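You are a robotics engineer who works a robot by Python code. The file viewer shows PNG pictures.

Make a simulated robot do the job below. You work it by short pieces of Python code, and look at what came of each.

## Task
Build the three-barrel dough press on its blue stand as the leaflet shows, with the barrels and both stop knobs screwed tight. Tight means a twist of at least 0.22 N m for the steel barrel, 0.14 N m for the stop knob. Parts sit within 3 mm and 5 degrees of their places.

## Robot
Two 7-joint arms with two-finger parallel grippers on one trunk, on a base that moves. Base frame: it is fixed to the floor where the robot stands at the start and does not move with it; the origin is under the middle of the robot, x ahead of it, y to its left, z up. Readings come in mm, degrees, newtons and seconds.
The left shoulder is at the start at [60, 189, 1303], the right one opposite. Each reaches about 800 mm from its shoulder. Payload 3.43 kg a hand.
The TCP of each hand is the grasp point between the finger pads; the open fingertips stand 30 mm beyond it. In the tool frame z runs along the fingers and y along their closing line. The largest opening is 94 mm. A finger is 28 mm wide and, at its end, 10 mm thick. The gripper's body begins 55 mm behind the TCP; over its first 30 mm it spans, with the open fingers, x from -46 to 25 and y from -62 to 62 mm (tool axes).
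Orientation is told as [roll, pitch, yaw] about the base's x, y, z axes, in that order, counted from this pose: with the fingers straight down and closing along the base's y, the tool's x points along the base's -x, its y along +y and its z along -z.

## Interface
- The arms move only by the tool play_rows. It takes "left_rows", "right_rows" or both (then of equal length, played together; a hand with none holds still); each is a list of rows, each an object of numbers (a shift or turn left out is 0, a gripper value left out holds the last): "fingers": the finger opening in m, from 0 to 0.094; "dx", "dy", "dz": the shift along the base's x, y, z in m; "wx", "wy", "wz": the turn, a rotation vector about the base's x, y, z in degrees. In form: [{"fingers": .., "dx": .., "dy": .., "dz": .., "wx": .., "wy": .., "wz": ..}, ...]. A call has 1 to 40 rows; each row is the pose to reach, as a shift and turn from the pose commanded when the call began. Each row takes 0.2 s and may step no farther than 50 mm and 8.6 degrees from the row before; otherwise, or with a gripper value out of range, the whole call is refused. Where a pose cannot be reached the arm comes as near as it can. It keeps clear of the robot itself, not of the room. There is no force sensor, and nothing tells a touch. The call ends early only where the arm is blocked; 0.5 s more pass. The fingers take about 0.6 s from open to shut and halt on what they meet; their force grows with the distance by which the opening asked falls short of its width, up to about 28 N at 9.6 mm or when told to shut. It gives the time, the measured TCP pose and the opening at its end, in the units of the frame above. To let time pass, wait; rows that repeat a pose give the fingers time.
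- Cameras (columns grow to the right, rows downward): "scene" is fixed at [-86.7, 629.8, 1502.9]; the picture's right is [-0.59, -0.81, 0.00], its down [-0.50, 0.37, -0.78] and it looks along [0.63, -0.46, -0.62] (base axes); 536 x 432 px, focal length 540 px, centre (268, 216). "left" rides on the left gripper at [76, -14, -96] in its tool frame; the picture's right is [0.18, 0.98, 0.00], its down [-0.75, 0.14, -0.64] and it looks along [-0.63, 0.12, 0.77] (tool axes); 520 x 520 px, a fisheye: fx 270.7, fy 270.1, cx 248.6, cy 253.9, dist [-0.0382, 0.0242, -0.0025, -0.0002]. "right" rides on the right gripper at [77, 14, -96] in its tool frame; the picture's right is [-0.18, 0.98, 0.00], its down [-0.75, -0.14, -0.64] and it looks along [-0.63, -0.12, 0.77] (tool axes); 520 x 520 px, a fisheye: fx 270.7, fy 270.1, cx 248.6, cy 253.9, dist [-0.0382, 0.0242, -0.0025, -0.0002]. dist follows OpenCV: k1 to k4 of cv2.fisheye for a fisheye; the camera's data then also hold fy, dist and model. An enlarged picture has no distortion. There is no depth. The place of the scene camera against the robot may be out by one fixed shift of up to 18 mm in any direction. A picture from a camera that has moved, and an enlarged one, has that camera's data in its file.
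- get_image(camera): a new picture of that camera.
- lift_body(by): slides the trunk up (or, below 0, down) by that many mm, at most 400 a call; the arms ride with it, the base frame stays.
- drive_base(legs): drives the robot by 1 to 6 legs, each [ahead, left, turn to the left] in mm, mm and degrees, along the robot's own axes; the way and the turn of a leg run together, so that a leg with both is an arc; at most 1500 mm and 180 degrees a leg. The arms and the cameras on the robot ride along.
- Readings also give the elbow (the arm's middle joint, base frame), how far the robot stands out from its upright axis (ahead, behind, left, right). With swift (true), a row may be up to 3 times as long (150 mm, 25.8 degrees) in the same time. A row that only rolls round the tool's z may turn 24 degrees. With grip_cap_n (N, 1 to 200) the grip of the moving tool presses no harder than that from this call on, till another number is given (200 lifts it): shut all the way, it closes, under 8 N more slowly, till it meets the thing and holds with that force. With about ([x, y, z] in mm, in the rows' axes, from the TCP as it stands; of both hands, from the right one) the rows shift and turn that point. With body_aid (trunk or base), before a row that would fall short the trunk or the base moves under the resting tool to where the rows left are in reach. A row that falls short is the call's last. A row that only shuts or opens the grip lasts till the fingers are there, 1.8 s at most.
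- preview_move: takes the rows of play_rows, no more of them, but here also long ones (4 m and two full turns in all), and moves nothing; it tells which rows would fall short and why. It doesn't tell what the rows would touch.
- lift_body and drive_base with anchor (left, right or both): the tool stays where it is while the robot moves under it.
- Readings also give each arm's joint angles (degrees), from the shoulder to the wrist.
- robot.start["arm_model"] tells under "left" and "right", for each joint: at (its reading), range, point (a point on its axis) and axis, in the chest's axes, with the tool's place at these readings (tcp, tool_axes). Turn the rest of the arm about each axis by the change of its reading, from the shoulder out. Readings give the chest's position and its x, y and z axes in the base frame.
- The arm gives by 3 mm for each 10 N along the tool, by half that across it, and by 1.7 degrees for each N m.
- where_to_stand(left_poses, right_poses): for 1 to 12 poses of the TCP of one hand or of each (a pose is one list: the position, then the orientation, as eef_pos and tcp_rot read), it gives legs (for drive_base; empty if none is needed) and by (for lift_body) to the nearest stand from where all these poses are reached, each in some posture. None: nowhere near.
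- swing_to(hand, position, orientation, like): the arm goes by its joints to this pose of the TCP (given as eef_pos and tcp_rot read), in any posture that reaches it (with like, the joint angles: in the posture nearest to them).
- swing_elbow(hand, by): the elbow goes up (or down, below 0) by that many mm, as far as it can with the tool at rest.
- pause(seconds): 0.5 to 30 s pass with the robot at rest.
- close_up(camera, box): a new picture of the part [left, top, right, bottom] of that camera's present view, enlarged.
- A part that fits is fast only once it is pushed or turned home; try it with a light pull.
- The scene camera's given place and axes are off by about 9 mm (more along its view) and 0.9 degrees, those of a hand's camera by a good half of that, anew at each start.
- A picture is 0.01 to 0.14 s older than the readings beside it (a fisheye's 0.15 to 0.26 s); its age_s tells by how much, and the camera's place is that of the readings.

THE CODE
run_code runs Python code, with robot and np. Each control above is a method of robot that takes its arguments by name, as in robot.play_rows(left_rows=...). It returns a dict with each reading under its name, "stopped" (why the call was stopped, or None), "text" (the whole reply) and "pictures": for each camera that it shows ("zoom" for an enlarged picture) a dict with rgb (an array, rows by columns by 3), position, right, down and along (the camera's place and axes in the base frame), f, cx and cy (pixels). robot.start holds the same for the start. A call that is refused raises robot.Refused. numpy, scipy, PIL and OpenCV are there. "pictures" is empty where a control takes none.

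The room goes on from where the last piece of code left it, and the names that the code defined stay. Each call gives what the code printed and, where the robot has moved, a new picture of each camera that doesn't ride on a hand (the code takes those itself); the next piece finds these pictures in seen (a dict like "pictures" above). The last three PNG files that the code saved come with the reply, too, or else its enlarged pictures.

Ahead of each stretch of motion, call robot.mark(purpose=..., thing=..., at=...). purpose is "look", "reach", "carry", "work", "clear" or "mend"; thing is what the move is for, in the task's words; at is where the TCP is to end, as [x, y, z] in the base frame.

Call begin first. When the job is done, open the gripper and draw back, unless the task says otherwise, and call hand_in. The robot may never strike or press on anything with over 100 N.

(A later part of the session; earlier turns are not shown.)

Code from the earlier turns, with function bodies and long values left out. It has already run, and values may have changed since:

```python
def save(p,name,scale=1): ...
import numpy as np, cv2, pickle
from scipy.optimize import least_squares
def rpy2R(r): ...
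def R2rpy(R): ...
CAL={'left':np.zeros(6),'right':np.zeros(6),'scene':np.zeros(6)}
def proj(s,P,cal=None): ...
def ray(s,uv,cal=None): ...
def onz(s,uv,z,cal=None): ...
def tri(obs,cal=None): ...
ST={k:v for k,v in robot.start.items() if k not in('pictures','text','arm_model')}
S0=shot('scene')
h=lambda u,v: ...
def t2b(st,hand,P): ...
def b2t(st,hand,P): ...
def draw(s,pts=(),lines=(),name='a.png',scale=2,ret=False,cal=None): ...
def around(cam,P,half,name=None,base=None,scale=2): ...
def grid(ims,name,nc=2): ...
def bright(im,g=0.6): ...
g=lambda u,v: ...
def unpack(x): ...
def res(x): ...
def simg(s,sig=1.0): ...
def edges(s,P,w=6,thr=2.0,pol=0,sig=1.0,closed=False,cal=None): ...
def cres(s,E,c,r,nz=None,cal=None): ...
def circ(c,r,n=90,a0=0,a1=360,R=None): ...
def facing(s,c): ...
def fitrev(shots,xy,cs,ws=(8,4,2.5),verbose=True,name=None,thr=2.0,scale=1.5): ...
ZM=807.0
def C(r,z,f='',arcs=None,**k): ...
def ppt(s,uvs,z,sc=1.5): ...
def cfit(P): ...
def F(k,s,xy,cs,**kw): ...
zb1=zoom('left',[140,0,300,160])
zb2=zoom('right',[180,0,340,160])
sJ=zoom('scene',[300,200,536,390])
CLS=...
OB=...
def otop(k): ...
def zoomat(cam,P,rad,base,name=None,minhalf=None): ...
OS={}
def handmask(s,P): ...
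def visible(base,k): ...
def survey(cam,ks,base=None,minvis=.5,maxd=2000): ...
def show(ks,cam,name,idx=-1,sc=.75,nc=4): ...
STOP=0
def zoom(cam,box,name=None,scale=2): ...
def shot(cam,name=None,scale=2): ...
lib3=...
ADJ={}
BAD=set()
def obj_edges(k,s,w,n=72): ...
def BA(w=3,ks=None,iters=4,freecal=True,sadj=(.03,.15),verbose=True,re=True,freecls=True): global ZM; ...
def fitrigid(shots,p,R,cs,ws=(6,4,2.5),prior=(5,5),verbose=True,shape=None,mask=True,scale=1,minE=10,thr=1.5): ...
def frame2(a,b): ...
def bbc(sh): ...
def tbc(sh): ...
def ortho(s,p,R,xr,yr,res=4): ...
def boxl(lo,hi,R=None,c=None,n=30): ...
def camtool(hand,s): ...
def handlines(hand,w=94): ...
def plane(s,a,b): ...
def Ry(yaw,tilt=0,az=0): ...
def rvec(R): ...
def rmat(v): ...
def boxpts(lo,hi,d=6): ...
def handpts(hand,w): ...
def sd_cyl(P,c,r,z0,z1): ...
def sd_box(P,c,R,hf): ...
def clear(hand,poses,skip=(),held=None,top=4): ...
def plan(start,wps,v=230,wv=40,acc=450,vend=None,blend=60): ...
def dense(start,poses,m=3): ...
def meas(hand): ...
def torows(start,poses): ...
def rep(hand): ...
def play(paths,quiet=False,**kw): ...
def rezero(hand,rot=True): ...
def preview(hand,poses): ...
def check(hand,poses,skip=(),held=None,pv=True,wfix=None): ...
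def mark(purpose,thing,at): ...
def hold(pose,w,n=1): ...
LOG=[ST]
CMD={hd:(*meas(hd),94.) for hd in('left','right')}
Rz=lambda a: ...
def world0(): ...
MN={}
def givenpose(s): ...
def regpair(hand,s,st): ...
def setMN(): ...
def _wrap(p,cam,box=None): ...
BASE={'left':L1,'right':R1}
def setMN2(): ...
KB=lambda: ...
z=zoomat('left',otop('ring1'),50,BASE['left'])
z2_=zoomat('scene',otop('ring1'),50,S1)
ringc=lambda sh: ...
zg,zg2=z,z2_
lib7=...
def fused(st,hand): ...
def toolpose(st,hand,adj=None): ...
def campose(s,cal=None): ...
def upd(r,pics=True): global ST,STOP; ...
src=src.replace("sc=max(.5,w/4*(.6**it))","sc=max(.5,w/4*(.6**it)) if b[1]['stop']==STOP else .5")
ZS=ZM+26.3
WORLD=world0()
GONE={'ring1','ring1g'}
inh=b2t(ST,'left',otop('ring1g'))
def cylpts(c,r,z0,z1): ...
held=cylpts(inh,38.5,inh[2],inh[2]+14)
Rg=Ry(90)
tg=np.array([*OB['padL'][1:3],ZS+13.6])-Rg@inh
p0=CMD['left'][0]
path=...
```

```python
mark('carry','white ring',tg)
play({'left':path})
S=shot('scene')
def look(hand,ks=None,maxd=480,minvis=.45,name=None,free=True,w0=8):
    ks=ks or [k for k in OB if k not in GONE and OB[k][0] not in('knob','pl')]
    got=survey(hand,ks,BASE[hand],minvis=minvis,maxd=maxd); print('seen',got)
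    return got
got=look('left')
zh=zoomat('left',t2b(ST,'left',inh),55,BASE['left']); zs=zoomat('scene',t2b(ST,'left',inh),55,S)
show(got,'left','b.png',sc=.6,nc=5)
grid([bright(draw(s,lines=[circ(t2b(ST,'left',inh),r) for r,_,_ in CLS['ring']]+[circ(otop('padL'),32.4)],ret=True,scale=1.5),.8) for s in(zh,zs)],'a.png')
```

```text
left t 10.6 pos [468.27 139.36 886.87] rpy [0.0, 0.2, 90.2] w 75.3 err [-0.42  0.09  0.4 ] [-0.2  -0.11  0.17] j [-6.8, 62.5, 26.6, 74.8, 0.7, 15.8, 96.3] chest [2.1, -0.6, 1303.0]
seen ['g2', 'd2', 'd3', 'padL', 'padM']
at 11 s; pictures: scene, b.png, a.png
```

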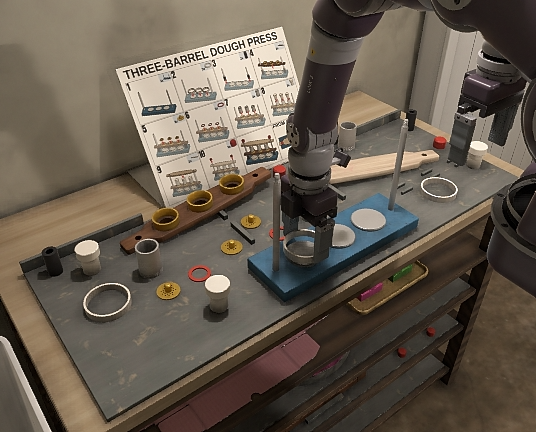

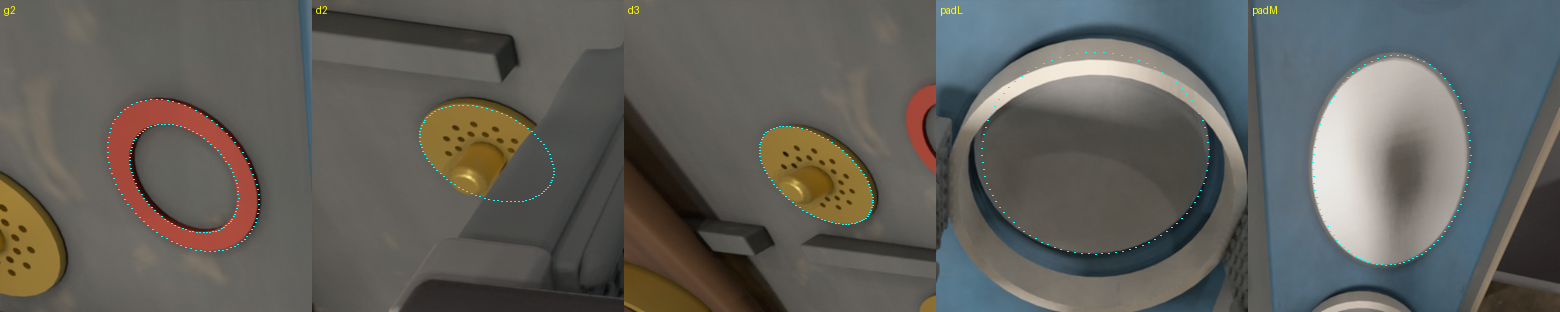

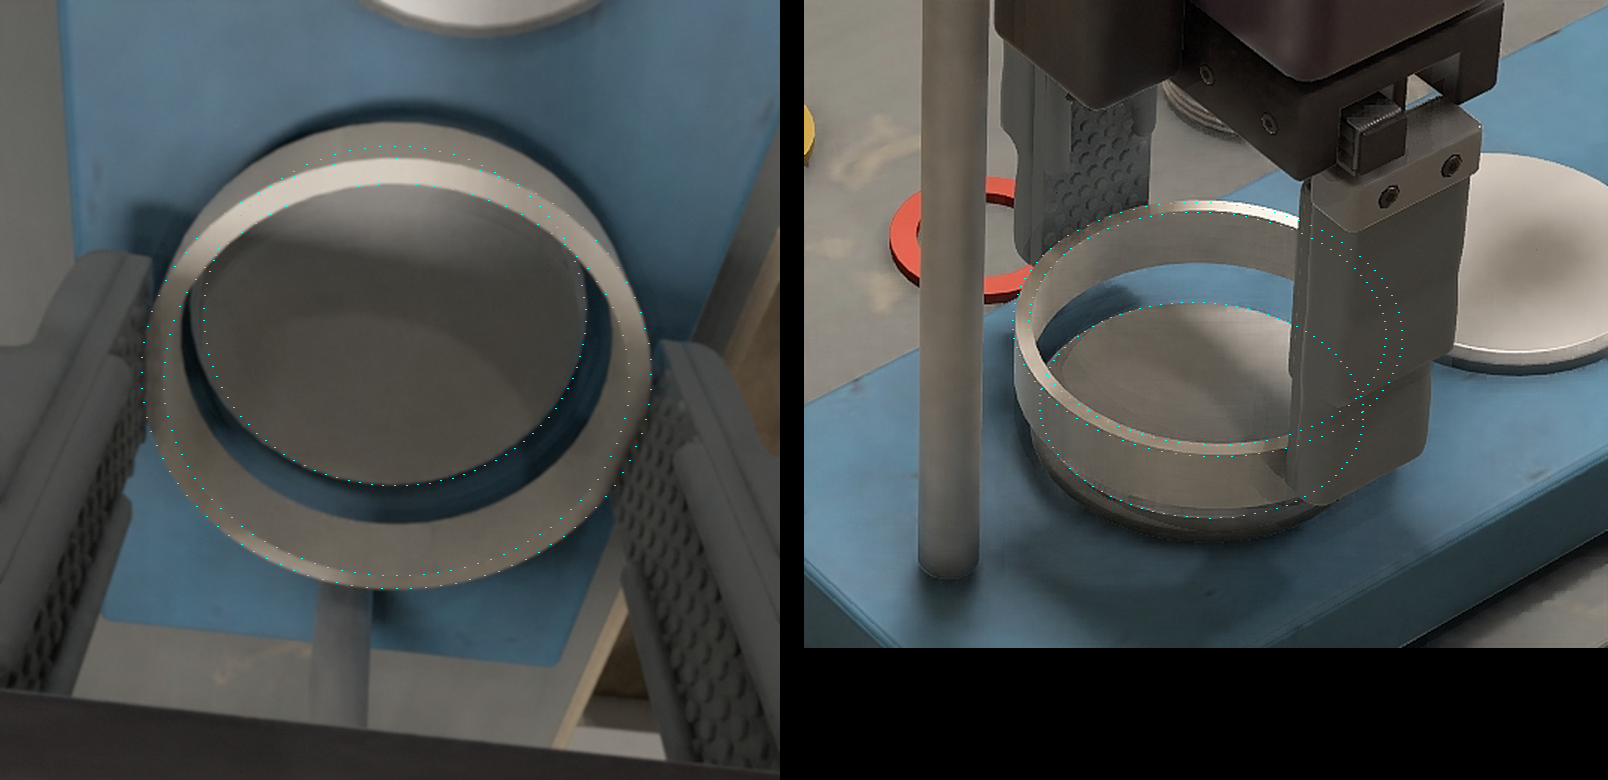

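```python
BAD.add(('padL',OS['padL'][-1]['id'])); BAD.add(('padM',OS['padM'][-1]['id']))
BA(5,KB(),verbose=False,iters=3); BA(2.5,KB(),verbose=False,iters=3); print(ADJ['left',STOP],ZM,OB['padL'])
p,R,_,ims=fitrigid([zh,zs],t2b(ST,'left',inh),np.eye(3),ringc,prior=(2,1),ws=(3,2)); print(b2t(ST,'left',p),inh)
# stand top from rod feet and the pad's foot, scene camera
for k in('rodL','rodR'):
    z=zoomat('scene',[*OB[k][1:3],ZS],15,S,minhalf=20); p_,R_,sh,im=fitrigid([z],[*OB[k][1:3],ZS],np.eye(3),lambda sh:[([0,0,sh[0]],6,0,[(-65,65)])],shape=[0],prior=(.01,.01),ws=(8,4,3)); print(ZS+sh[0]-ZM); ims+=im
z=OS['padM'][0]; p_,R_,sh,im=fitrigid([z],otop('padM'),np.eye(3),lambda sh:[([0,0,sh[0]],sh[1],0,[(-90,90)])],shape=[-2,34.4],prior=(.01,.01),ws=(2,2)); ims+=im
grid(ims,'a.png',3)
```

```text
[ 0.   -0.03 -0.02 -0.4  -0.21  0.63] 809.9456886668884 ['pad', np.float64(469.08246937959063), np.float64(140.462114358911)]
p [467.98 140.32 865.34] eul [-0.08 -0.01  0.  ] shape [] sd [0.06 0.05 0.07 0.14 0.17 1.  ]
[('l', 0, 56, 0.2), ('l', 1, 51, 0.23), ('s', 0, 45, 0.15), ('s', 1, 36, 0.08)]
[-1.25 -0.06 22.17] [-1.03 -0.07 21.79]
p [467.82 204.62 837.09] eul [ 0. -0. -0.] shape [0.37] sd [0.01 0.01 0.01 0.01 0.01 0.01]
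[('s', 0, 26, 0.31)]
27.509945619141263
p [473.98 -87.25 837.09] eul [ 0. -0. -0.] shape [0.53] sd [0.01 0.01 0.01 0.01 0.01 0.01]
[('s', 0, 26, 0.35)]
27.670737817435906
p [470.82  58.58 842.36] eul [-0.  0.  0.] shape [-1.84 34.08] sd [0.01 0.01 0.01 0.01 0.01 0.01]
[('s', 0, 36, 0.13)]
at 11 s; pictures: a.png
```

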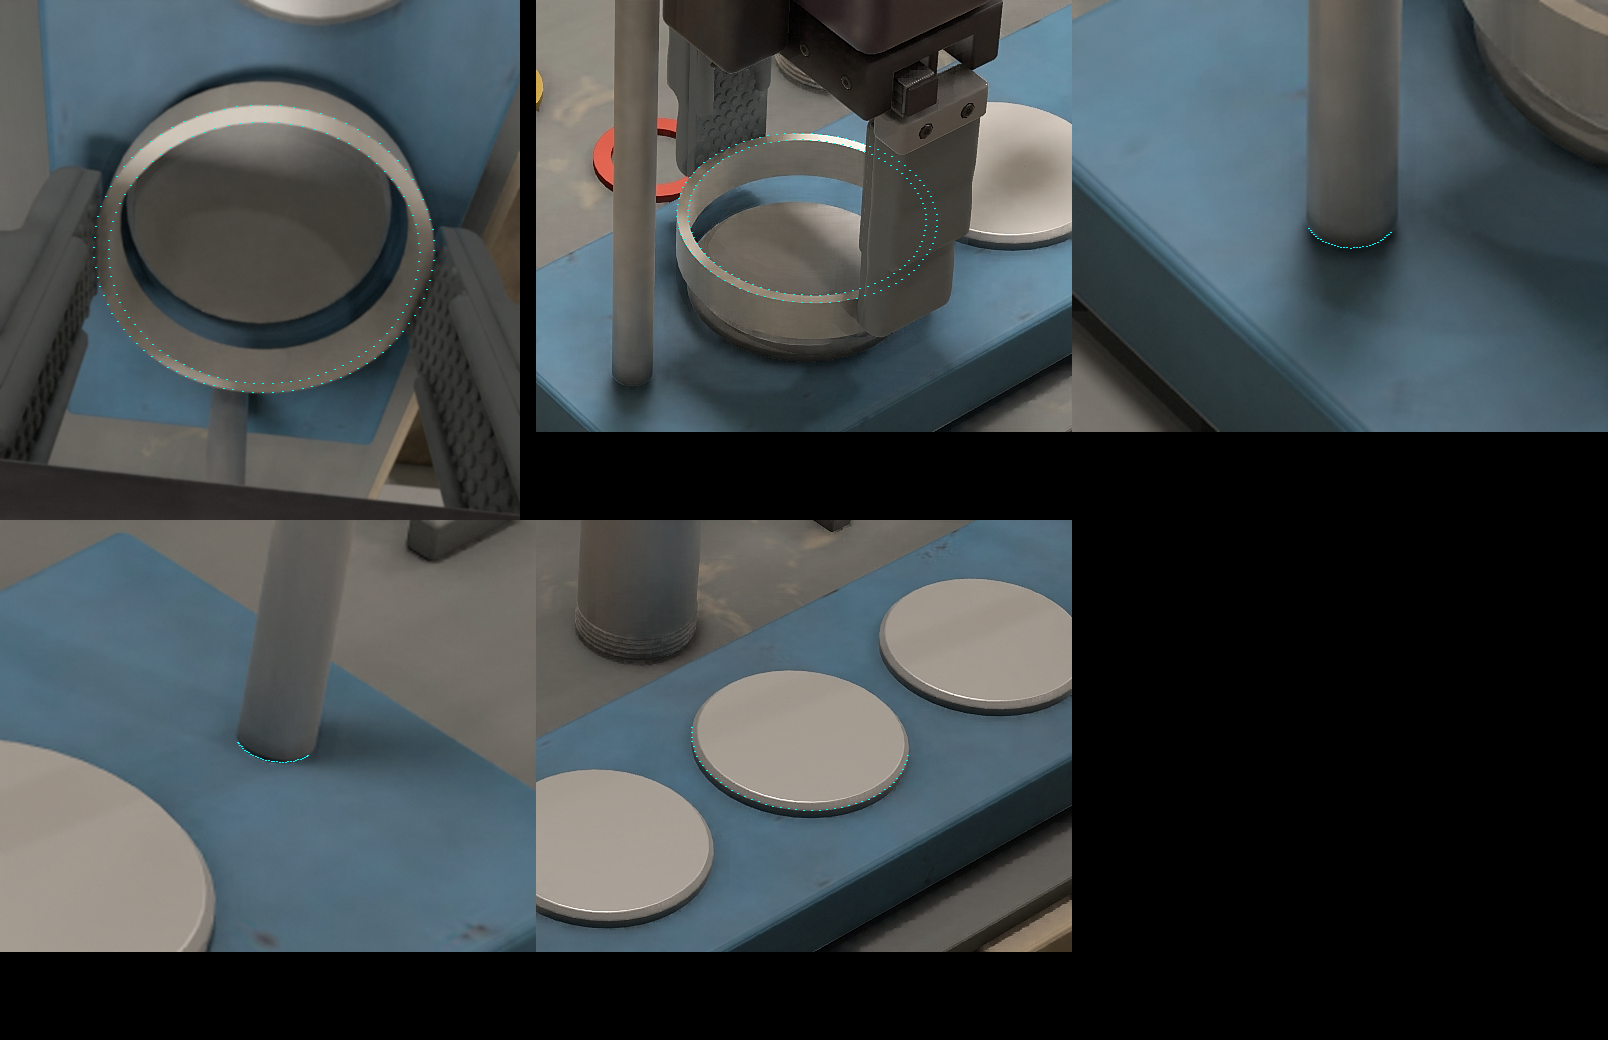

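```python
ZS=ZM+27.5
d=np.array([*OB['padL'][1:3],ZS+13.7-.4])-p; c=CMD['left'][0]; print(d)
path=plan(CMD['left'],[dict(p=c+[d[0],d[1],-6],b=3,v=40),dict(p=c+d,v=30)],acc=150)
mark('carry','white ring',c+d)
play({'left':path})
inh=np.array([-1.2,-.06,22.1])
zh=zoomat('left',t2b(ST,'left',inh),55,BASE['left']); zs=zoomat('scene',t2b(ST,'left',inh),55,S0)
p,R,_,ims=fitrigid([zh,zs],t2b(ST,'left',inh),np.eye(3),ringc,prior=(2,1),ws=(5,3,2),scale=1.5); print(b2t(ST,'left',p),p[2]-ZS); grid(ims,'a.png')
```

```text
[  1.1    0.14 -14.59]
left t 11.9 pos [468.4  139.98 872.79] rpy [0.0, 0.2, 90.1] w 75.3 err [-1.39  0.57  0.91] [-0.19 -0.03  0.09] j [-6.8, 65.6, 26.1, 72.2, 0.7, 16.0, 96.3] chest [1.9, 0.9, 1303.0]
p [468.92 140.68 851.48] eul [-0.66  0.52 -0.  ] shape [] sd [0.08 0.06 0.09 0.17 0.21 1.  ]
[('l', 0, 58, 0.34), ('l', 1, 62, 0.37), ('s', 0, 45, 0.58), ('s', 1, 45, 0.39)]
[-0.77 -0.51 21.31] 14.039193051173356
at 12 s; pictures: scene, a.png
```

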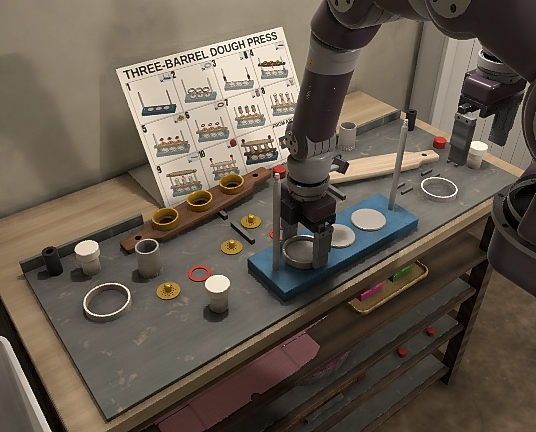

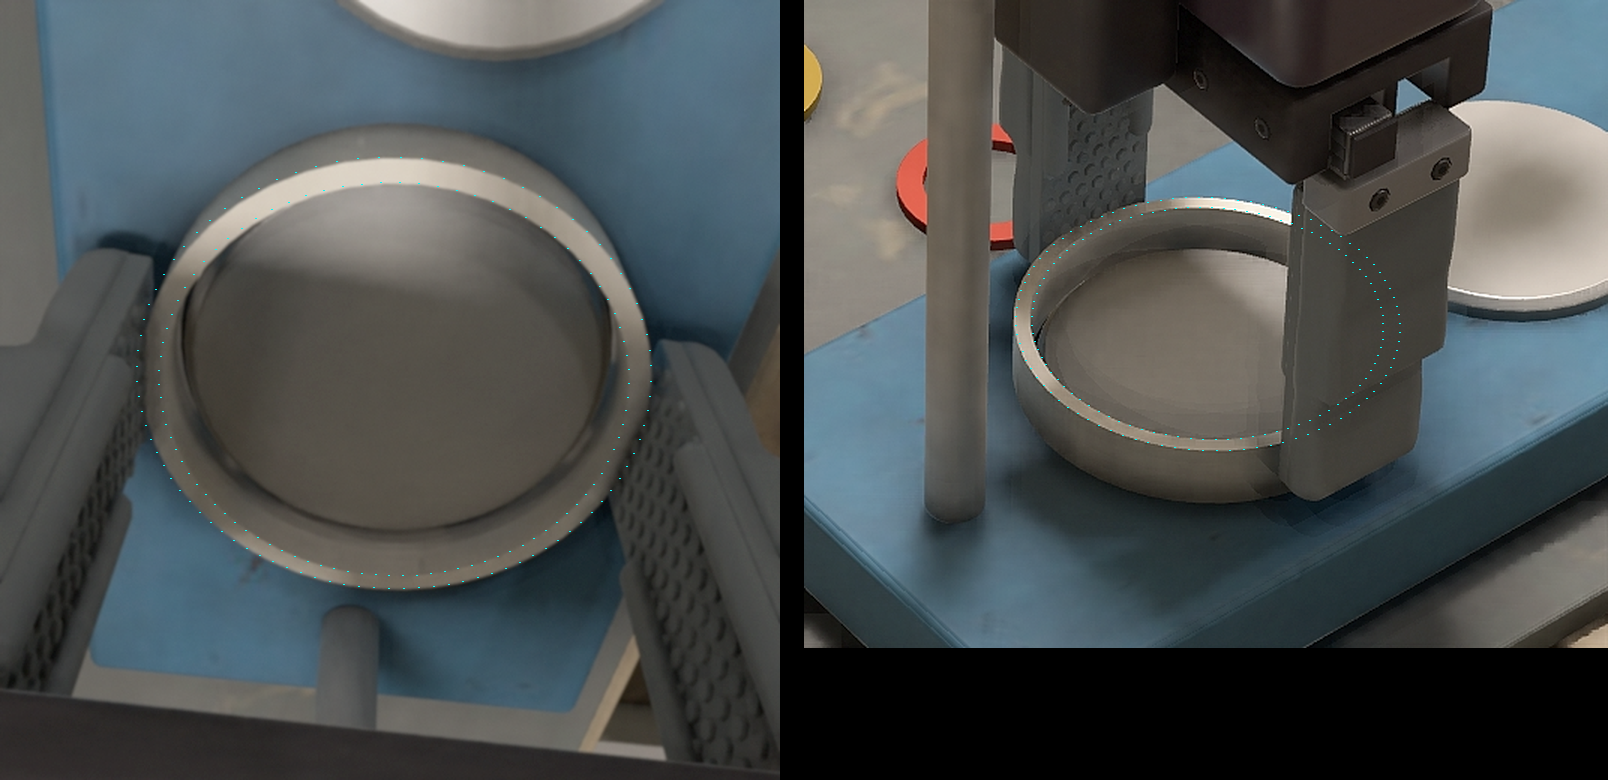

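```python
def setworld():
    global WORLD
    W=world0()
    for k in GONE: W.pop(k,None); W.pop(k+'s',None)
    W.update(EXTRA); WORLD=W
EXTRA={'ringL':('c',OB['padL'][1:3],38.5,ZS,ZS+14)}; GONE|={'padL'}; setworld()
c=CMD['left']; p0=c[0]; park=np.array([457,469,985.])
st=(p0,c[1],90.)
path=hold(c,90)+plan(st,[dict(p=p0+[0,-3,40],b=20),dict(p=p0+[0,-12,215],b=40,w=94),dict(p=[460,320,1105],b=80),dict(p=park)])
check('left',path,skip=('ringL',),wfix=90,pv=False)
mark('clear','white ring',park); play({'left':path})
rezero('right'); tg=np.array([*OB['ring3'][1:3],ZM+4+30])
path=plan(CMD['right'],[dict(p=[410,-225,1020],R=Ry(-50)),dict(p=tg+[0,0,50],R=Ry(-90))],blend=100)
check('right',path,pv=False)
mark('reach','white ring',tg); play({'right':path})
got=look('right'); show(got,'right','a.png',sc=.6,nc=5)
gl=look('left'); show(gl,'left','b.png',sc=.6,nc=5)
```

```text
17 rows; clearances [(4.4, ('stand', 'fing'), 0.0), (13.3, ('rodL', 'body'), 0.0), (31.9, ('mat', 'fing'), 0.0), (36.5, ('g2', 'fing'), 0.7), (47.5, ('rodL', 'fing'), 8.3)]
left t 16.3 pos [456.69 470.52 985.4 ] rpy [-0.4, 0.3, 90.1] w 93.3 err [-0.31  1.52  0.4 ] [-0.26 -0.39  0.11] j [35.5, 58.2, 18.3, 67.6, 0.8, 35.7, 53.9] chest [2.8, 0.7, 1302.8]
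14 rows; clearances [(34.5, ('rodR', 'cam'), 11.0), (40.9, ('ring3', 'fing'), 13.7), (49.3, ('rs1', 'fing'), 13.7), (51.2, ('tbar', 'fing'), 13.7), (54.0, ('mat', 'fing'), 13.7)]
right t 20.0 pos [ 478.86 -247.42  892.95] rpy [0.0, 0.2, -90.0] w 94.0 err [-0.19 -2.46 -0.99] [ 0.09 -0.07 -0.05] j [8.1, 64.4, 22.7, 74.9, 0.4, 17.9, 81.6] chest [4.4, 1.1, 1303.0]
seen ['ring3', 'sp2']
seen ['ring2', 'd1', 'sp1']
at 20 s; pictures: scene, a.png, b.png
```

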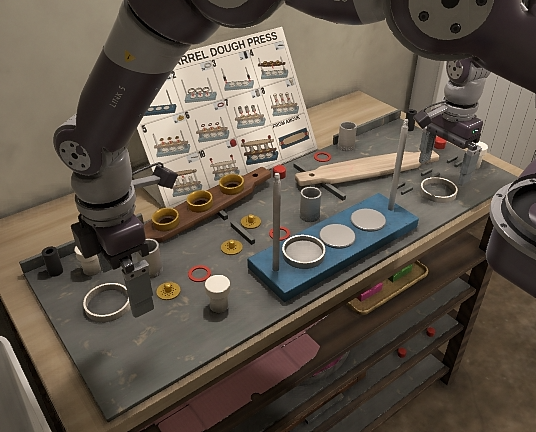

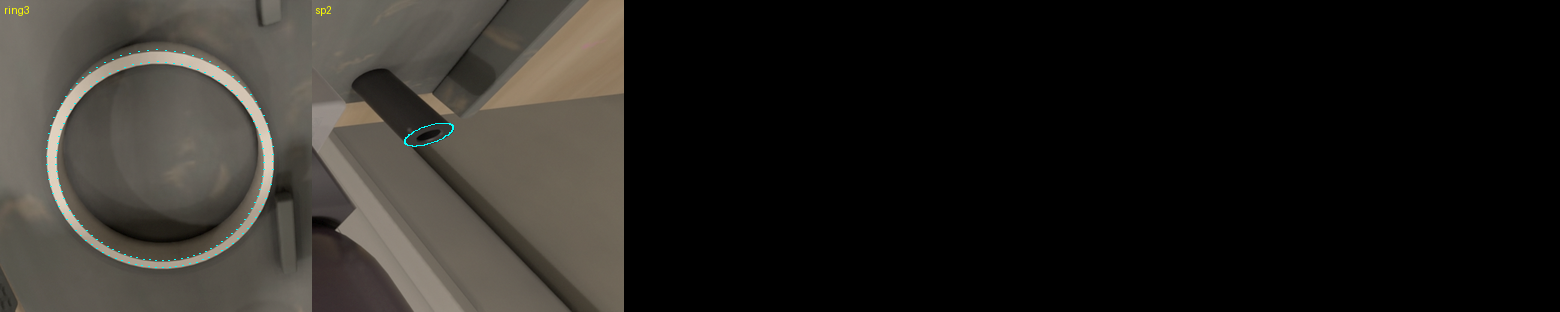

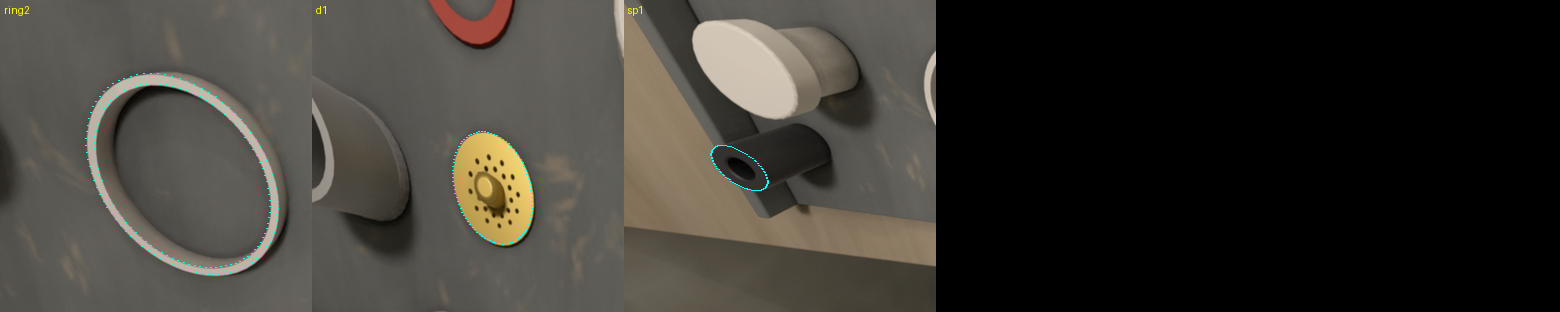

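```python
def refine(w0=6,verbose=False,**k):
    BA(w0,KB(),verbose=False,iters=2,**k); r=BA(2.5,KB(),verbose=verbose,iters=3,**k)
    global ZS; ZS=ZM+27.5; setworld()
    print('ZM %.2f'%ZM,'adj',{hd:ADJ.get((hd,STOP)) for hd in('left','right')},'worst new',sorted([(x[-1],x[0],x[1]) for x in r if x[2]>=BASE['left']['id']])[-2:])
refine(verbose=True)
rezero('right',rot=False); tg=np.array([*OB['ring3'][1:3],ZM+4+30])
path=plan(CMD['right'],[dict(p=tg,v=120,w=90)],acc=300); check('right',path,pv=False)
play({'right':path+hold(path[-1],66)})
def inhand(hand,guess,cs,S=None,R0=None,prior=(1.5,.7),ws=(8,4,2.5),rad=55,name=None):
    P=t2b(ST,hand,guess); ss=[zoomat(hand,P,rad,BASE[hand])]
    if S is not None: ss.append(zoomat('scene',P,rad,S0))
    p,R,_,ims=fitrigid(ss,P,np.eye(3) if R0 is None else R0,cs,prior=prior,ws=ws,scale=1.5)
    if name: grid(ims,name)
    q=b2t(ST,hand,p); print('in hand',q); return q,p,R
inh,p,R=inhand('right',[0,0,20.3],ringc,name='a.png',prior=(1.5,.1))
```

```text
left [-0.18 -0.29  0.41  0.36 -1.37 -0.64] +- [0.05 0.05 0.05 0.18 0.28 0.52] bias -0.31
right [0.34 0.51 0.11 3.53 0.29 4.78] +- [0.06 0.05 0.04 0.19 0.3  0.5 ] bias -0.24
scene [ 0.75 -0.07 -0.18  5.13  4.04 12.57] +- [0.03 0.04 0.03 0.64 0.62 0.66] bias -0.12
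ZM 810.02 [0.61] fg [13.65 47.96 29.97]
{'ring': [[38.46, 13.57], [35.22, 13.57]], 'gask': [[20.16, 2.66], [14.45, 2.66]], 'die': [[20.43, 3.34]], 'bar': [[20.4, 59.48], [17.51, 59.48]], 'sp': [[12.93, 49.46]], 'pad': [[32.42, 32.46]], 'knob': [[11.9, 20.8]], 'rod': [[2.94, 226.66]], 'pl': [[20.26, 54.34]]}
{'ring1': [467.36, 435.4], 'ring2': [586.49, 469.98], 'ring3': [479.04, -245.1], 'g1': [560.69, 306.88], 'g2': [567.03, 121.42], 'g3': [736.92, -134.05], 'd1': [553.78, 373.12], 'd2': [586.43, 221.2], 'd3': [629.46, 147.41], 'b1': [619.28, 374.24], 'b2': [576.7, 36.91], 'b3': [740.19, -213.05], 'sp1': [719.02, 515.39], 'sp2': [713.6, -408.19], 'padL': [469.0, 140.45], 'padM': [470.75, 58.56], 'padR': [472.44, -23.4], 'rodL': [467.72, 204.61], 'rodR': [473.95, -87.31], 'ring1g': [467.03, 435.36]}
median 0.12 worst [('padL', 'left', 66, 0, 72, 0.6), ('padM', 'left', 67, 0, 68, 0.39), ('padR', 'scene', 50, 0, 72, 0.31), ('g1', 'right', 73, 0, 63, 0.28), ('d3', 'scene', 42, 0, 68, 0.27), ('padM', 'scene', 49, 0, 72, 0.26), ('padR', 'left', 68, 0, 72, 0.26), ('g1', 'right', 73, 1, 54, 0.24)]
ZM 810.02 adj {'left': array([-0.  , -0.02,  0.02,  0.28, -0.16, -0.2 ]), 'right': array([ 0.02,  0.03, -0.04, -0.02,  0.07, -0.15])} worst new [(0.14, 'sp1', 'left'), (0.2, 'd1', 'left')]
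4 rows; clearances [(4.0, ('mat', 'fing'), 3.7), (4.9, ('rs1', 'fing'), 3.7), (6.5, ('ring3', 'fing'), 3.7), (22.9, ('rs0', 'fing'), 3.7), (33.4, ('tbar', 'fing'), 3.7)]
right t 21.7 pos [ 477.73 -245.62  845.36] rpy [0.0, -0.3, -90.2] w 75.2 err [-1.31 -0.52  1.34] [-0.28 -0.04 -0.13] j [7.8, 73.2, 22.0, 67.9, -0.8, 16.5, 83.1] chest [4.3, 1.2, 1303.0]
p [ 477.76 -244.42  824.08] eul [-0.01  0.01 -0.  ] shape [] sd [0.05 0.07 0.13 0.09 0.09 0.1 ]
[('r', 0, 56, 0.1), ('r', 1, 70, 0.08)]
in hand [ 1.31  0.01 21.27]
at 22 s; pictures: scene, a.png
```

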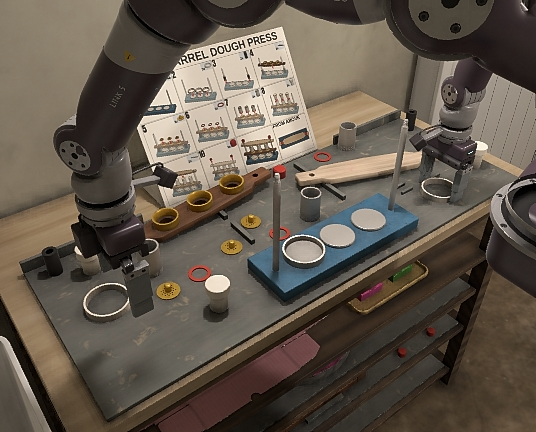

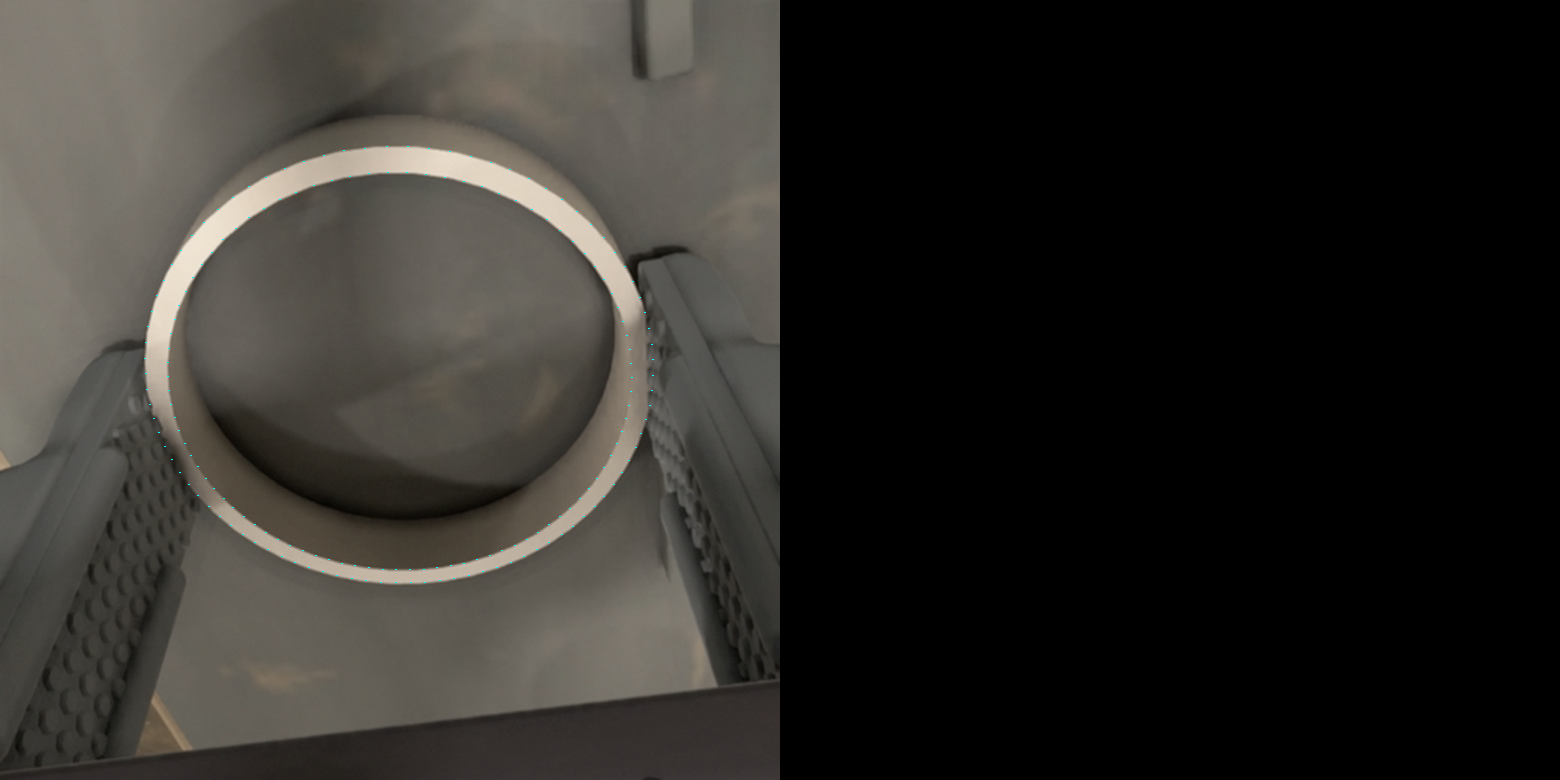

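```python
GONE.add('ring3'); setworld()
held=cylpts(inh,38.5,inh[2],inh[2]+14)
Rg=Ry(-90); tg=np.array([*OB['padR'][1:3],ZS+13.6])-Rg@inh; p0=CMD['right'][0]
path=plan(CMD['right'],[dict(p=p0+[0,5,90],b=50),dict(p=[476,-170,1108],b=60),dict(p=[tg[0],tg[1]+12,1112],b=45),dict(p=tg+[0,12,70],b=30,v=200),dict(p=tg+[0,0,13],v=120)])
check('right',path,held=held,wfix=76,pv=False)
assert clear('right',[(p,R,76) for p,R,w in dense(CMD['right'],path)],skip=('mat','stand','rs1','ringL'),held=held)[0][0]>8
mark('carry','white ring',tg); play({'right':path})
got=look('right',['g2','d3','b2','b3','g3']); refine()
zh=zoomat('right',t2b(ST,'right',inh),55,BASE['right']); zs=zoomat('scene',t2b(ST,'right',inh),55,S0)
p,R,_,ims=fitrigid([zh,zs],t2b(ST,'right',inh),np.eye(3),ringc,prior=(2,.3),ws=(5,3,2)); print(b2t(ST,'right',p),inh)
grid([bright(draw(s,lines=[circ(p,r) for r,_,_ in CLS['ring']]+[circ(otop('padR'),32.4)],ret=True,scale=1.5),.8) for s in(zh,zs)],'a.png')
print(np.array([*OB['padR'][1:3],ZS+13.7-.4])-p)
```

```text
19 rows; clearances [(1.5, ('mat', 'held'), 0.0), (5.5, ('rs1', 'fing'), 0.0), (6.8, ('mat', 'fing'), 0.0), (7.2, ('rs1', 'held'), 0.0), (10.7, ('rodR', 'body'), 18.7)]
right t 25.9 pos [472.56 -22.88 885.95] rpy [-0.2, 0.0, -90.1] w 75.2 err [0.13 1.83 0.57] [-0.1   0.11 -0.05] j [-21.8, 67.9, 22.0, 67.7, -0.2, 22.4, 112.1] chest [3.1, 1.3, 1301.5]
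seen ['b2', 'g3']
ZM 809.19 adj {'left': None, 'right': array([ 0.05, -0.02, -0.04, -0.15, -0.25,  1.13])} worst new [(0.31, 'b2', 'right'), (0.36, 'b2', 'right')]
p [472.   -22.44 864.62] eul [-0.49  0.18 -0.  ] shape [] sd [0.07 0.08 0.12 0.13 0.19 0.3 ]
[('r', 0, 58, 0.28), ('r', 1, 64, 0.5), ('s', 0, 52, 0.37), ('s', 1, 44, 0.28)]
[ 0.71 -0.37 22.46] [ 1.31  0.01 21.27]
[  0.5   -0.9  -14.63]
at 26 s; pictures: scene, a.png
```

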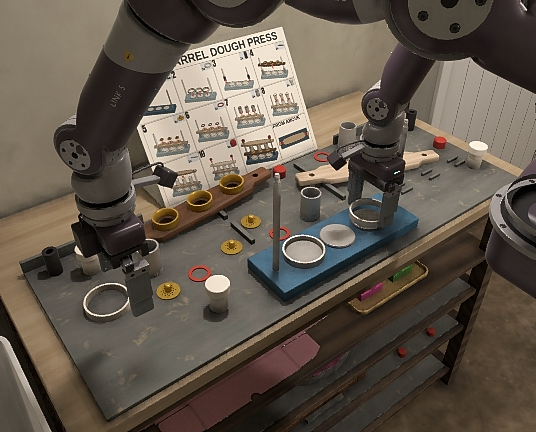

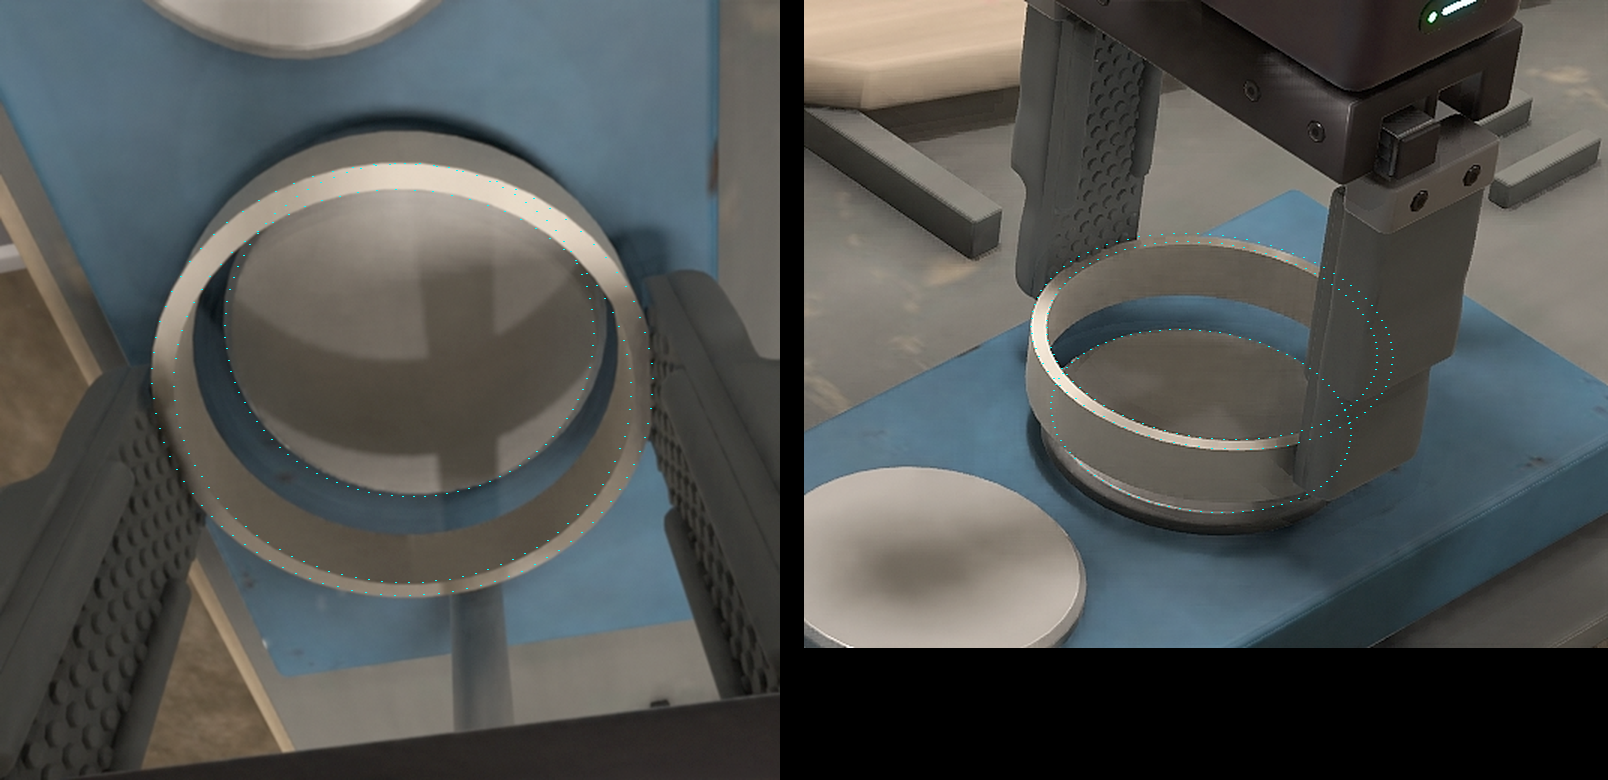

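```python
d=np.array([.5,-.8,-14.6]); c=CMD['right'][0]
path=plan(CMD['right'],[dict(p=c+[d[0],d[1],-6],b=3,v=40),dict(p=c+d,v=30)],acc=150)
mark('carry','white ring',c+d)
play({'right':path})
zs=zoomat('scene',[*OB['padR'][1:3],ZS+14],55,S0); zh=zoomat('right',t2b(ST,'right',inh),55,BASE['right'])
xy,cs,ims,_=fitrev([zs],OB['padR'][1:3],[C(38.46,ZS+13.6,'',pol=1),C(35.22,ZS+13.6,'',pol=-1)],ws=(5,3,2)); print(OB['padR'])
grid([bright(draw(zh,ret=True,scale=1.5),.8)]+ims,'a.png')
show(['b2','g3'],'right','b.png',sc=1,nc=2)
```

```text
right t 26.9 pos [472.98 -24.73 872.98] rpy [0.1, -0.1, -90.1] w 75.2 err [0.05 0.77 2.2 ] [-0.11 -0.1  -0.06] j [-21.6, 70.3, 21.7, 65.8, -0.3, 22.0, 112.0] chest [2.7, 1.4, 1301.6]
xy [472.98 -24.73] [(38.46, np.float64(850.29)), (35.22, np.float64(850.29))] med 0.17 n 157
['pad', np.float64(472.49435951753014), np.float64(-23.338590079786243)]
at 27 s; pictures: scene, a.png, b.png
```

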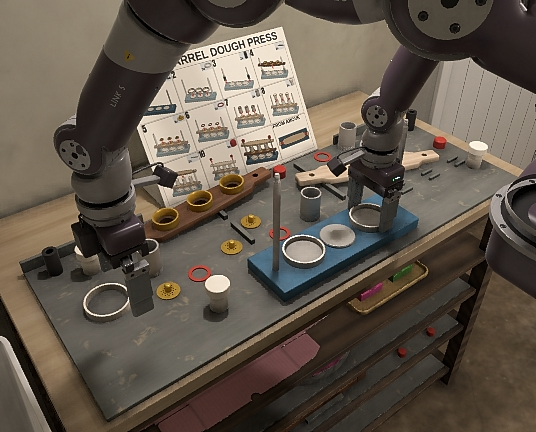

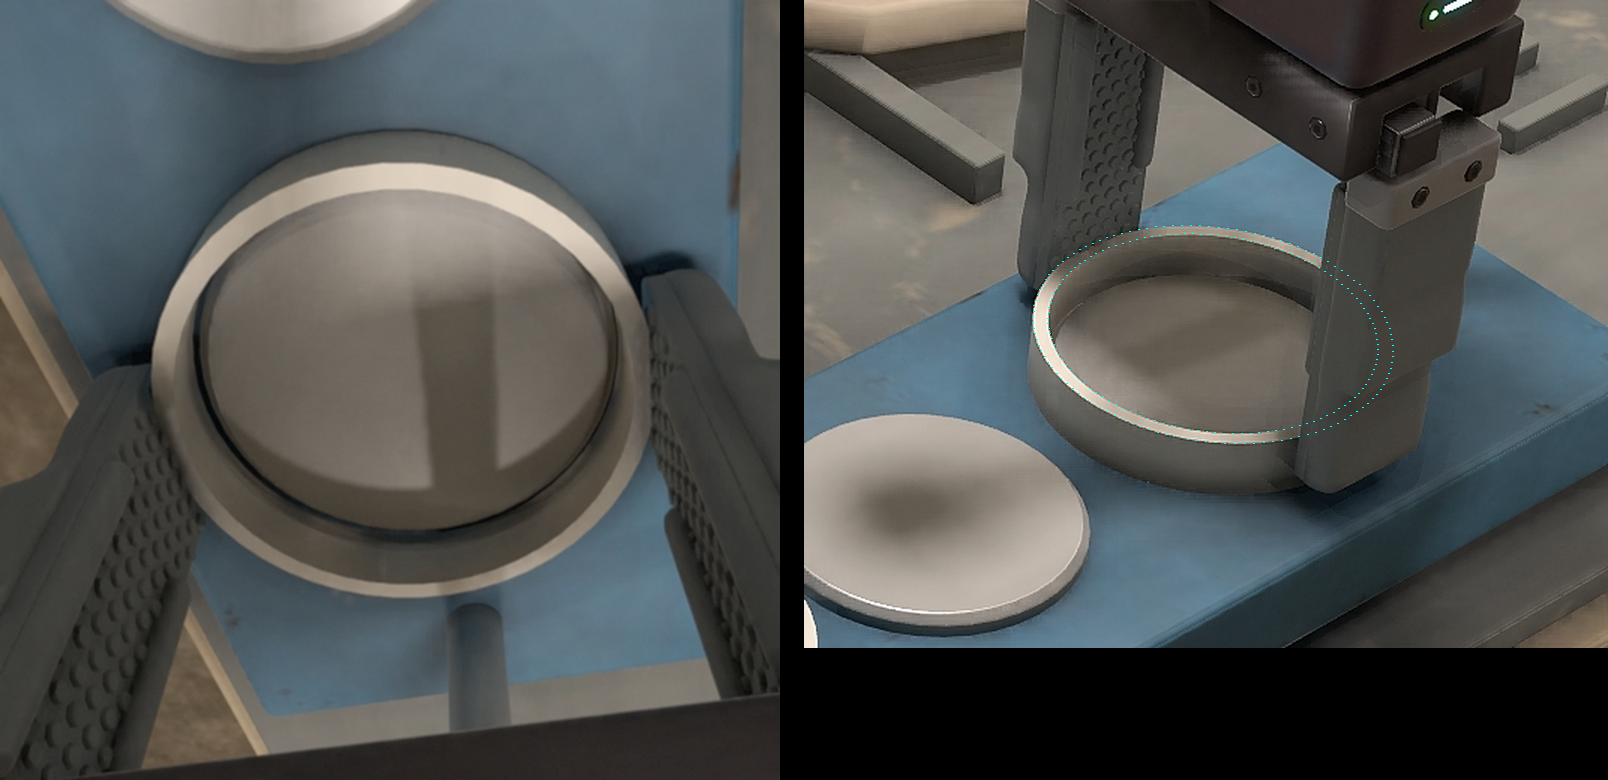

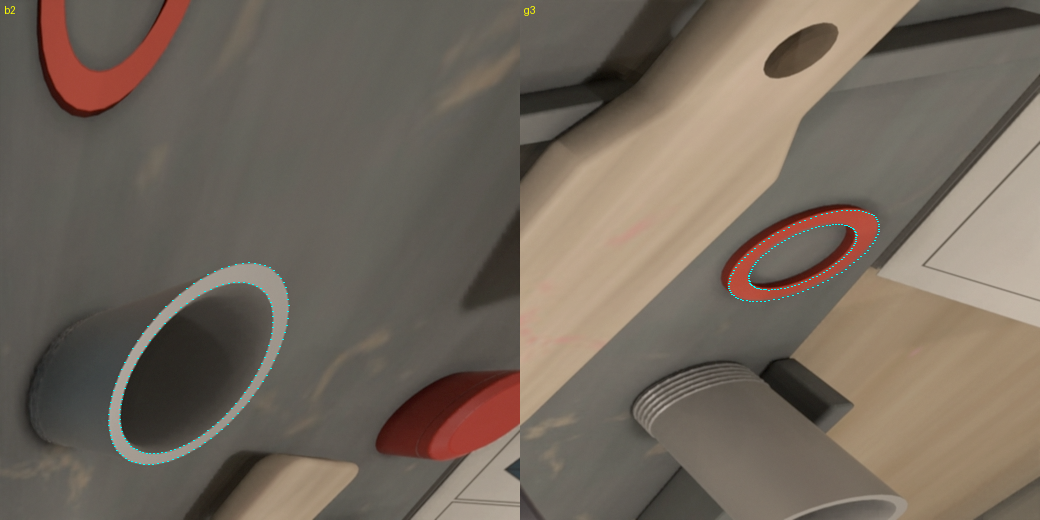

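```python
print('leg foot',onz(sJ,np.array(h(668,840)),0),onz(sJ,np.array(h(635,818)),0))
for nm,a,b in(('low',(677,765),(893-780,672)),('2nd',(742,570),(848-780,712)),('3rd',(798,410),(803-780,750))):
    print(nm,tri([(sJ,h(*a)),(zb2,g(*b))]))
print('base front',tri([(zb1,g(300,306)),(zb2,g(1085-780,410))]))
AM=robot.start['arm_model']
def fk(hand,q):
    m=AM[hand]; R=np.eye(3); t=np.zeros(3); pts=[]
    for i in range(7):
        pt=np.array(m['point'][i]); pts.append(R@pt+t); Ri=cv2.Rodrigues(np.array(m['axis'][i])*np.radians(q[i]-m['at'][i]))[0]
        t=t+R@(pt-Ri@pt); R=R@Ri
    return R@np.array(m['tcp'])+t,R@np.array(m['tool_axes']).T,np.array(pts)
def ik(hand,p,R,chest,q0=None,marg=2):
    m=AM[hand]; lo,hi=np.array(m['range']).T; q0=np.clip(np.array(q0 if q0 is not None else ST[hand+'_joint angles'],float),lo+marg+.1,hi-marg-.1)
    def f(q):
        a,b,_=fk(hand,q); return np.r_[a+chest-p,rvec(b@R.T)*4,(q-q0)*.004]
    s=least_squares(f,q0,bounds=(lo+marg,hi-marg)); return s.x.round(0),round(float(np.linalg.norm(s.fun[:6])),1)
ch=np.array([132.5,0,1303.])
for nm,hd,P,R in[('sp1','left',[719,515,847],Ry(20,45,20)),('rodL top','left',[468,204,1085],Ry(-50,45,-50)),('rodL bot','left',[468,204,875],Ry(-50,45,-50)),
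 ('sp2','right',[713,-408,847],Ry(-20,45,-20)),('rodR top','right',[474,-87,1085],Ry(50,45,50)),('rodR bot','right',[474,-87,875],Ry(50,45,50))]:
    p_=np.array(P)-R[:,2]*18; print(nm,ik(hd,p_,R,ch,q0=[0,60,20,70,0,0,0]),clear(hd,[(p_,R,50)],skip=('ring2','other'),top=4))
for dz in(0,-60,-120):
  for nm,hd,P,R in[('bbar','left',[714,213,850],Ry(95)),('g3','right',[737,-134,840],Ry(0)),('b3','right',[740,-213,880],Ry(0)),('k1','right',[733,-2,843],Ry(0)),('pl2','left',[683,459,878],Ry(0)),('knob','left',[468,204,1100],Ry(0))]:
    print(dz,nm,ik(hd,np.array(P),R,ch+[0,0,dz],marg=0))
```

```text
leg foot [ 417.7  -454.63    0.  ] [ 443.46 -450.07    0.  ]
low (array([ 421.57, -434.94,   98.62]), [1.84, 1.84])
2nd (array([ 424.04, -440.81,  291.18]), [1.1, 1.1])
3rd (array([ 423.76, -443.82,  433.12]), [0.63, 0.63])
base front (array([ 204.83, -108.47,  151.01]), [2.35, 2.35])
sp1 (array([ 36.,  95.,   6.,  50., -36., -19.,  24.]), 0.0) [(-1.2, ('pl2', 'fing'), 0), (9.8, ('fenceL', 'fing'), 0), (11.3, ('sp1', 'fing'), 0), (18.2, ('pl2', 'body'), 0)]
rodL top (array([ 38.,  28.,  23., 135., -81., -46., -10.]), 0.0) [(35.7, ('rodL', 'fing'), 0), (104.1, ('rodL', 'body'), 0), (131.9, ('other', 'fing'), 0), (197.3, ('other', 'body'), 0)]
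rodL bot (array([ 38.,  64.,  41.,  96., -68., -49., -28.]), 0.0) [(12.6, ('ringL', 'fing'), 0), (15.9, ('rodL', 'body'), 0), (18.6, ('rodL', 'fing'), 0), (19.9, ('stand', 'fing'), 0)]
sp2 (array([ 24.,  80.,  25.,  59.,  -6., -29.,   2.]), 0.0) [(11.9, ('sp2', 'fing'), 0), (19.4, ('mat', 'fing'), 0), (28.4, ('fenceR', 'fing'), 0), (34.4, ('tbar', 'cam'), 0)]
rodR top (array([  6.,  20.,  36., 136., -48., -52., -12.]), 0.0) [(35.7, ('rodR', 'fing'), 0), (104.4, ('rodR', 'body'), 0), (410.8, ('other', 'fing'), 0), (451.6, ('other', 'body'), 0)]
rodR bot (array([  6.,  59.,  53.,  93., -41., -62., -24.]), 0.0) [(16.5, ('rodR', 'body'), 0), (18.7, ('rodR', 'fing'), 0), (19.9, ('stand', 'fing'), 0), (47.4, ('mat', 'fing'), 0)]
0 bbar (array([ 3., 97.,  3., 35.,  0., 45., 92.]), 0.0)
0 g3 (array([ -6., 115., -12.,  21.,  -0.,  55.,   6.]), 10.0)
0 b3 (array([  2., 107., -12.,  31.,  -0.,  55.,  -2.]), 0.2)
0 k1 (array([-19., 115., -12.,  20.,   0.,  54.,  19.]), 26.4)
0 pl2 (array([ 29., 108., -12.,  28.,  -0.,  55., -29.]), 8.4)
0 knob (array([  3.,  13.,  28., 122.,   0.,  17.,  -3.]), 0.0)
-60 bbar (array([ 3., 81.,  9., 47.,  0., 43., 92.]), 0.0)
-60 g3 (array([-6., 95., -1., 34., -0., 52.,  6.]), 0.0)
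-60 b3 (array([ 2., 85.,  3., 41., -0., 51., -2.]), 0.0)
-60 k1 (array([-19., 104., -12.,  31.,   0.,  55.,  19.]), 11.7)
-60 pl2 (array([ 29.,  96., -12.,  41.,  -0.,  55., -29.]), 0.4)
-60 knob (array([  3.,   5.,  22., 124.,   0.,  28.,  -3.]), 0.0)
-120 bbar (array([ 3., 70., 12., 54.,  0., 44., 92.]), 0.0)
-120 g3 (array([-6., 80.,  5., 44., -0., 51.,  6.]), 0.0)
-120 b3 (array([ 2., 74.,  6., 49., -0., 52., -2.]), 0.0)
-120 k1 (array([-19.,  93., -12.,  44.,   0.,  55.,  19.]), 6.4)
-120 pl2 (array([ 29.,  84.,  -9.,  50.,  -0.,  55., -29.]), 0.0)
-120 knob (array([  3.,  -1.,  17., 123.,   0.,  41.,  -3.]), 0.0)
at 27 s; pictures: none, as the robot has not moved
```

```python
EXTRA['ringR']=('c',OB['padR'][1:3],38.5,ZS,ZS+14); GONE.add('padR'); setworld()
c=CMD['right']; p0=c[0]; park=np.array([470,-345,1010.]); Rsp2=Ry(-20,45,-20)
path=hold(c,90)+plan((p0,c[1],90.),[dict(p=p0+[0,3,40],b=20),dict(p=p0+[0,12,215],b=40),dict(p=[470,-190,1105],b=70,R=Ry(-65,15,-20),w=70),dict(p=park,R=Rsp2,w=50)])
check('right',path,skip=('ringR',))
```

```text
19 rows; clearances [(4.1, ('stand', 'fing'), 0.7), (9.9, ('rodR', 'body'), 0.7), (31.6, ('mat', 'fing'), 0.7), (41.1, ('rodR', 'fing'), 8.0), (43.3, ('b2', 'fing'), 1.0)]
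right hand would fall short: row 17, 18, 19 (row 17: joint 3, 7 at its end (1 is at the shoulder); short by 10.0 mm and 3.0 degrees; another posture of the arm reaches the last pose; with body_aid the robot looks for a place from which the rows are in reach)
at 27 s; pictures: scene
```

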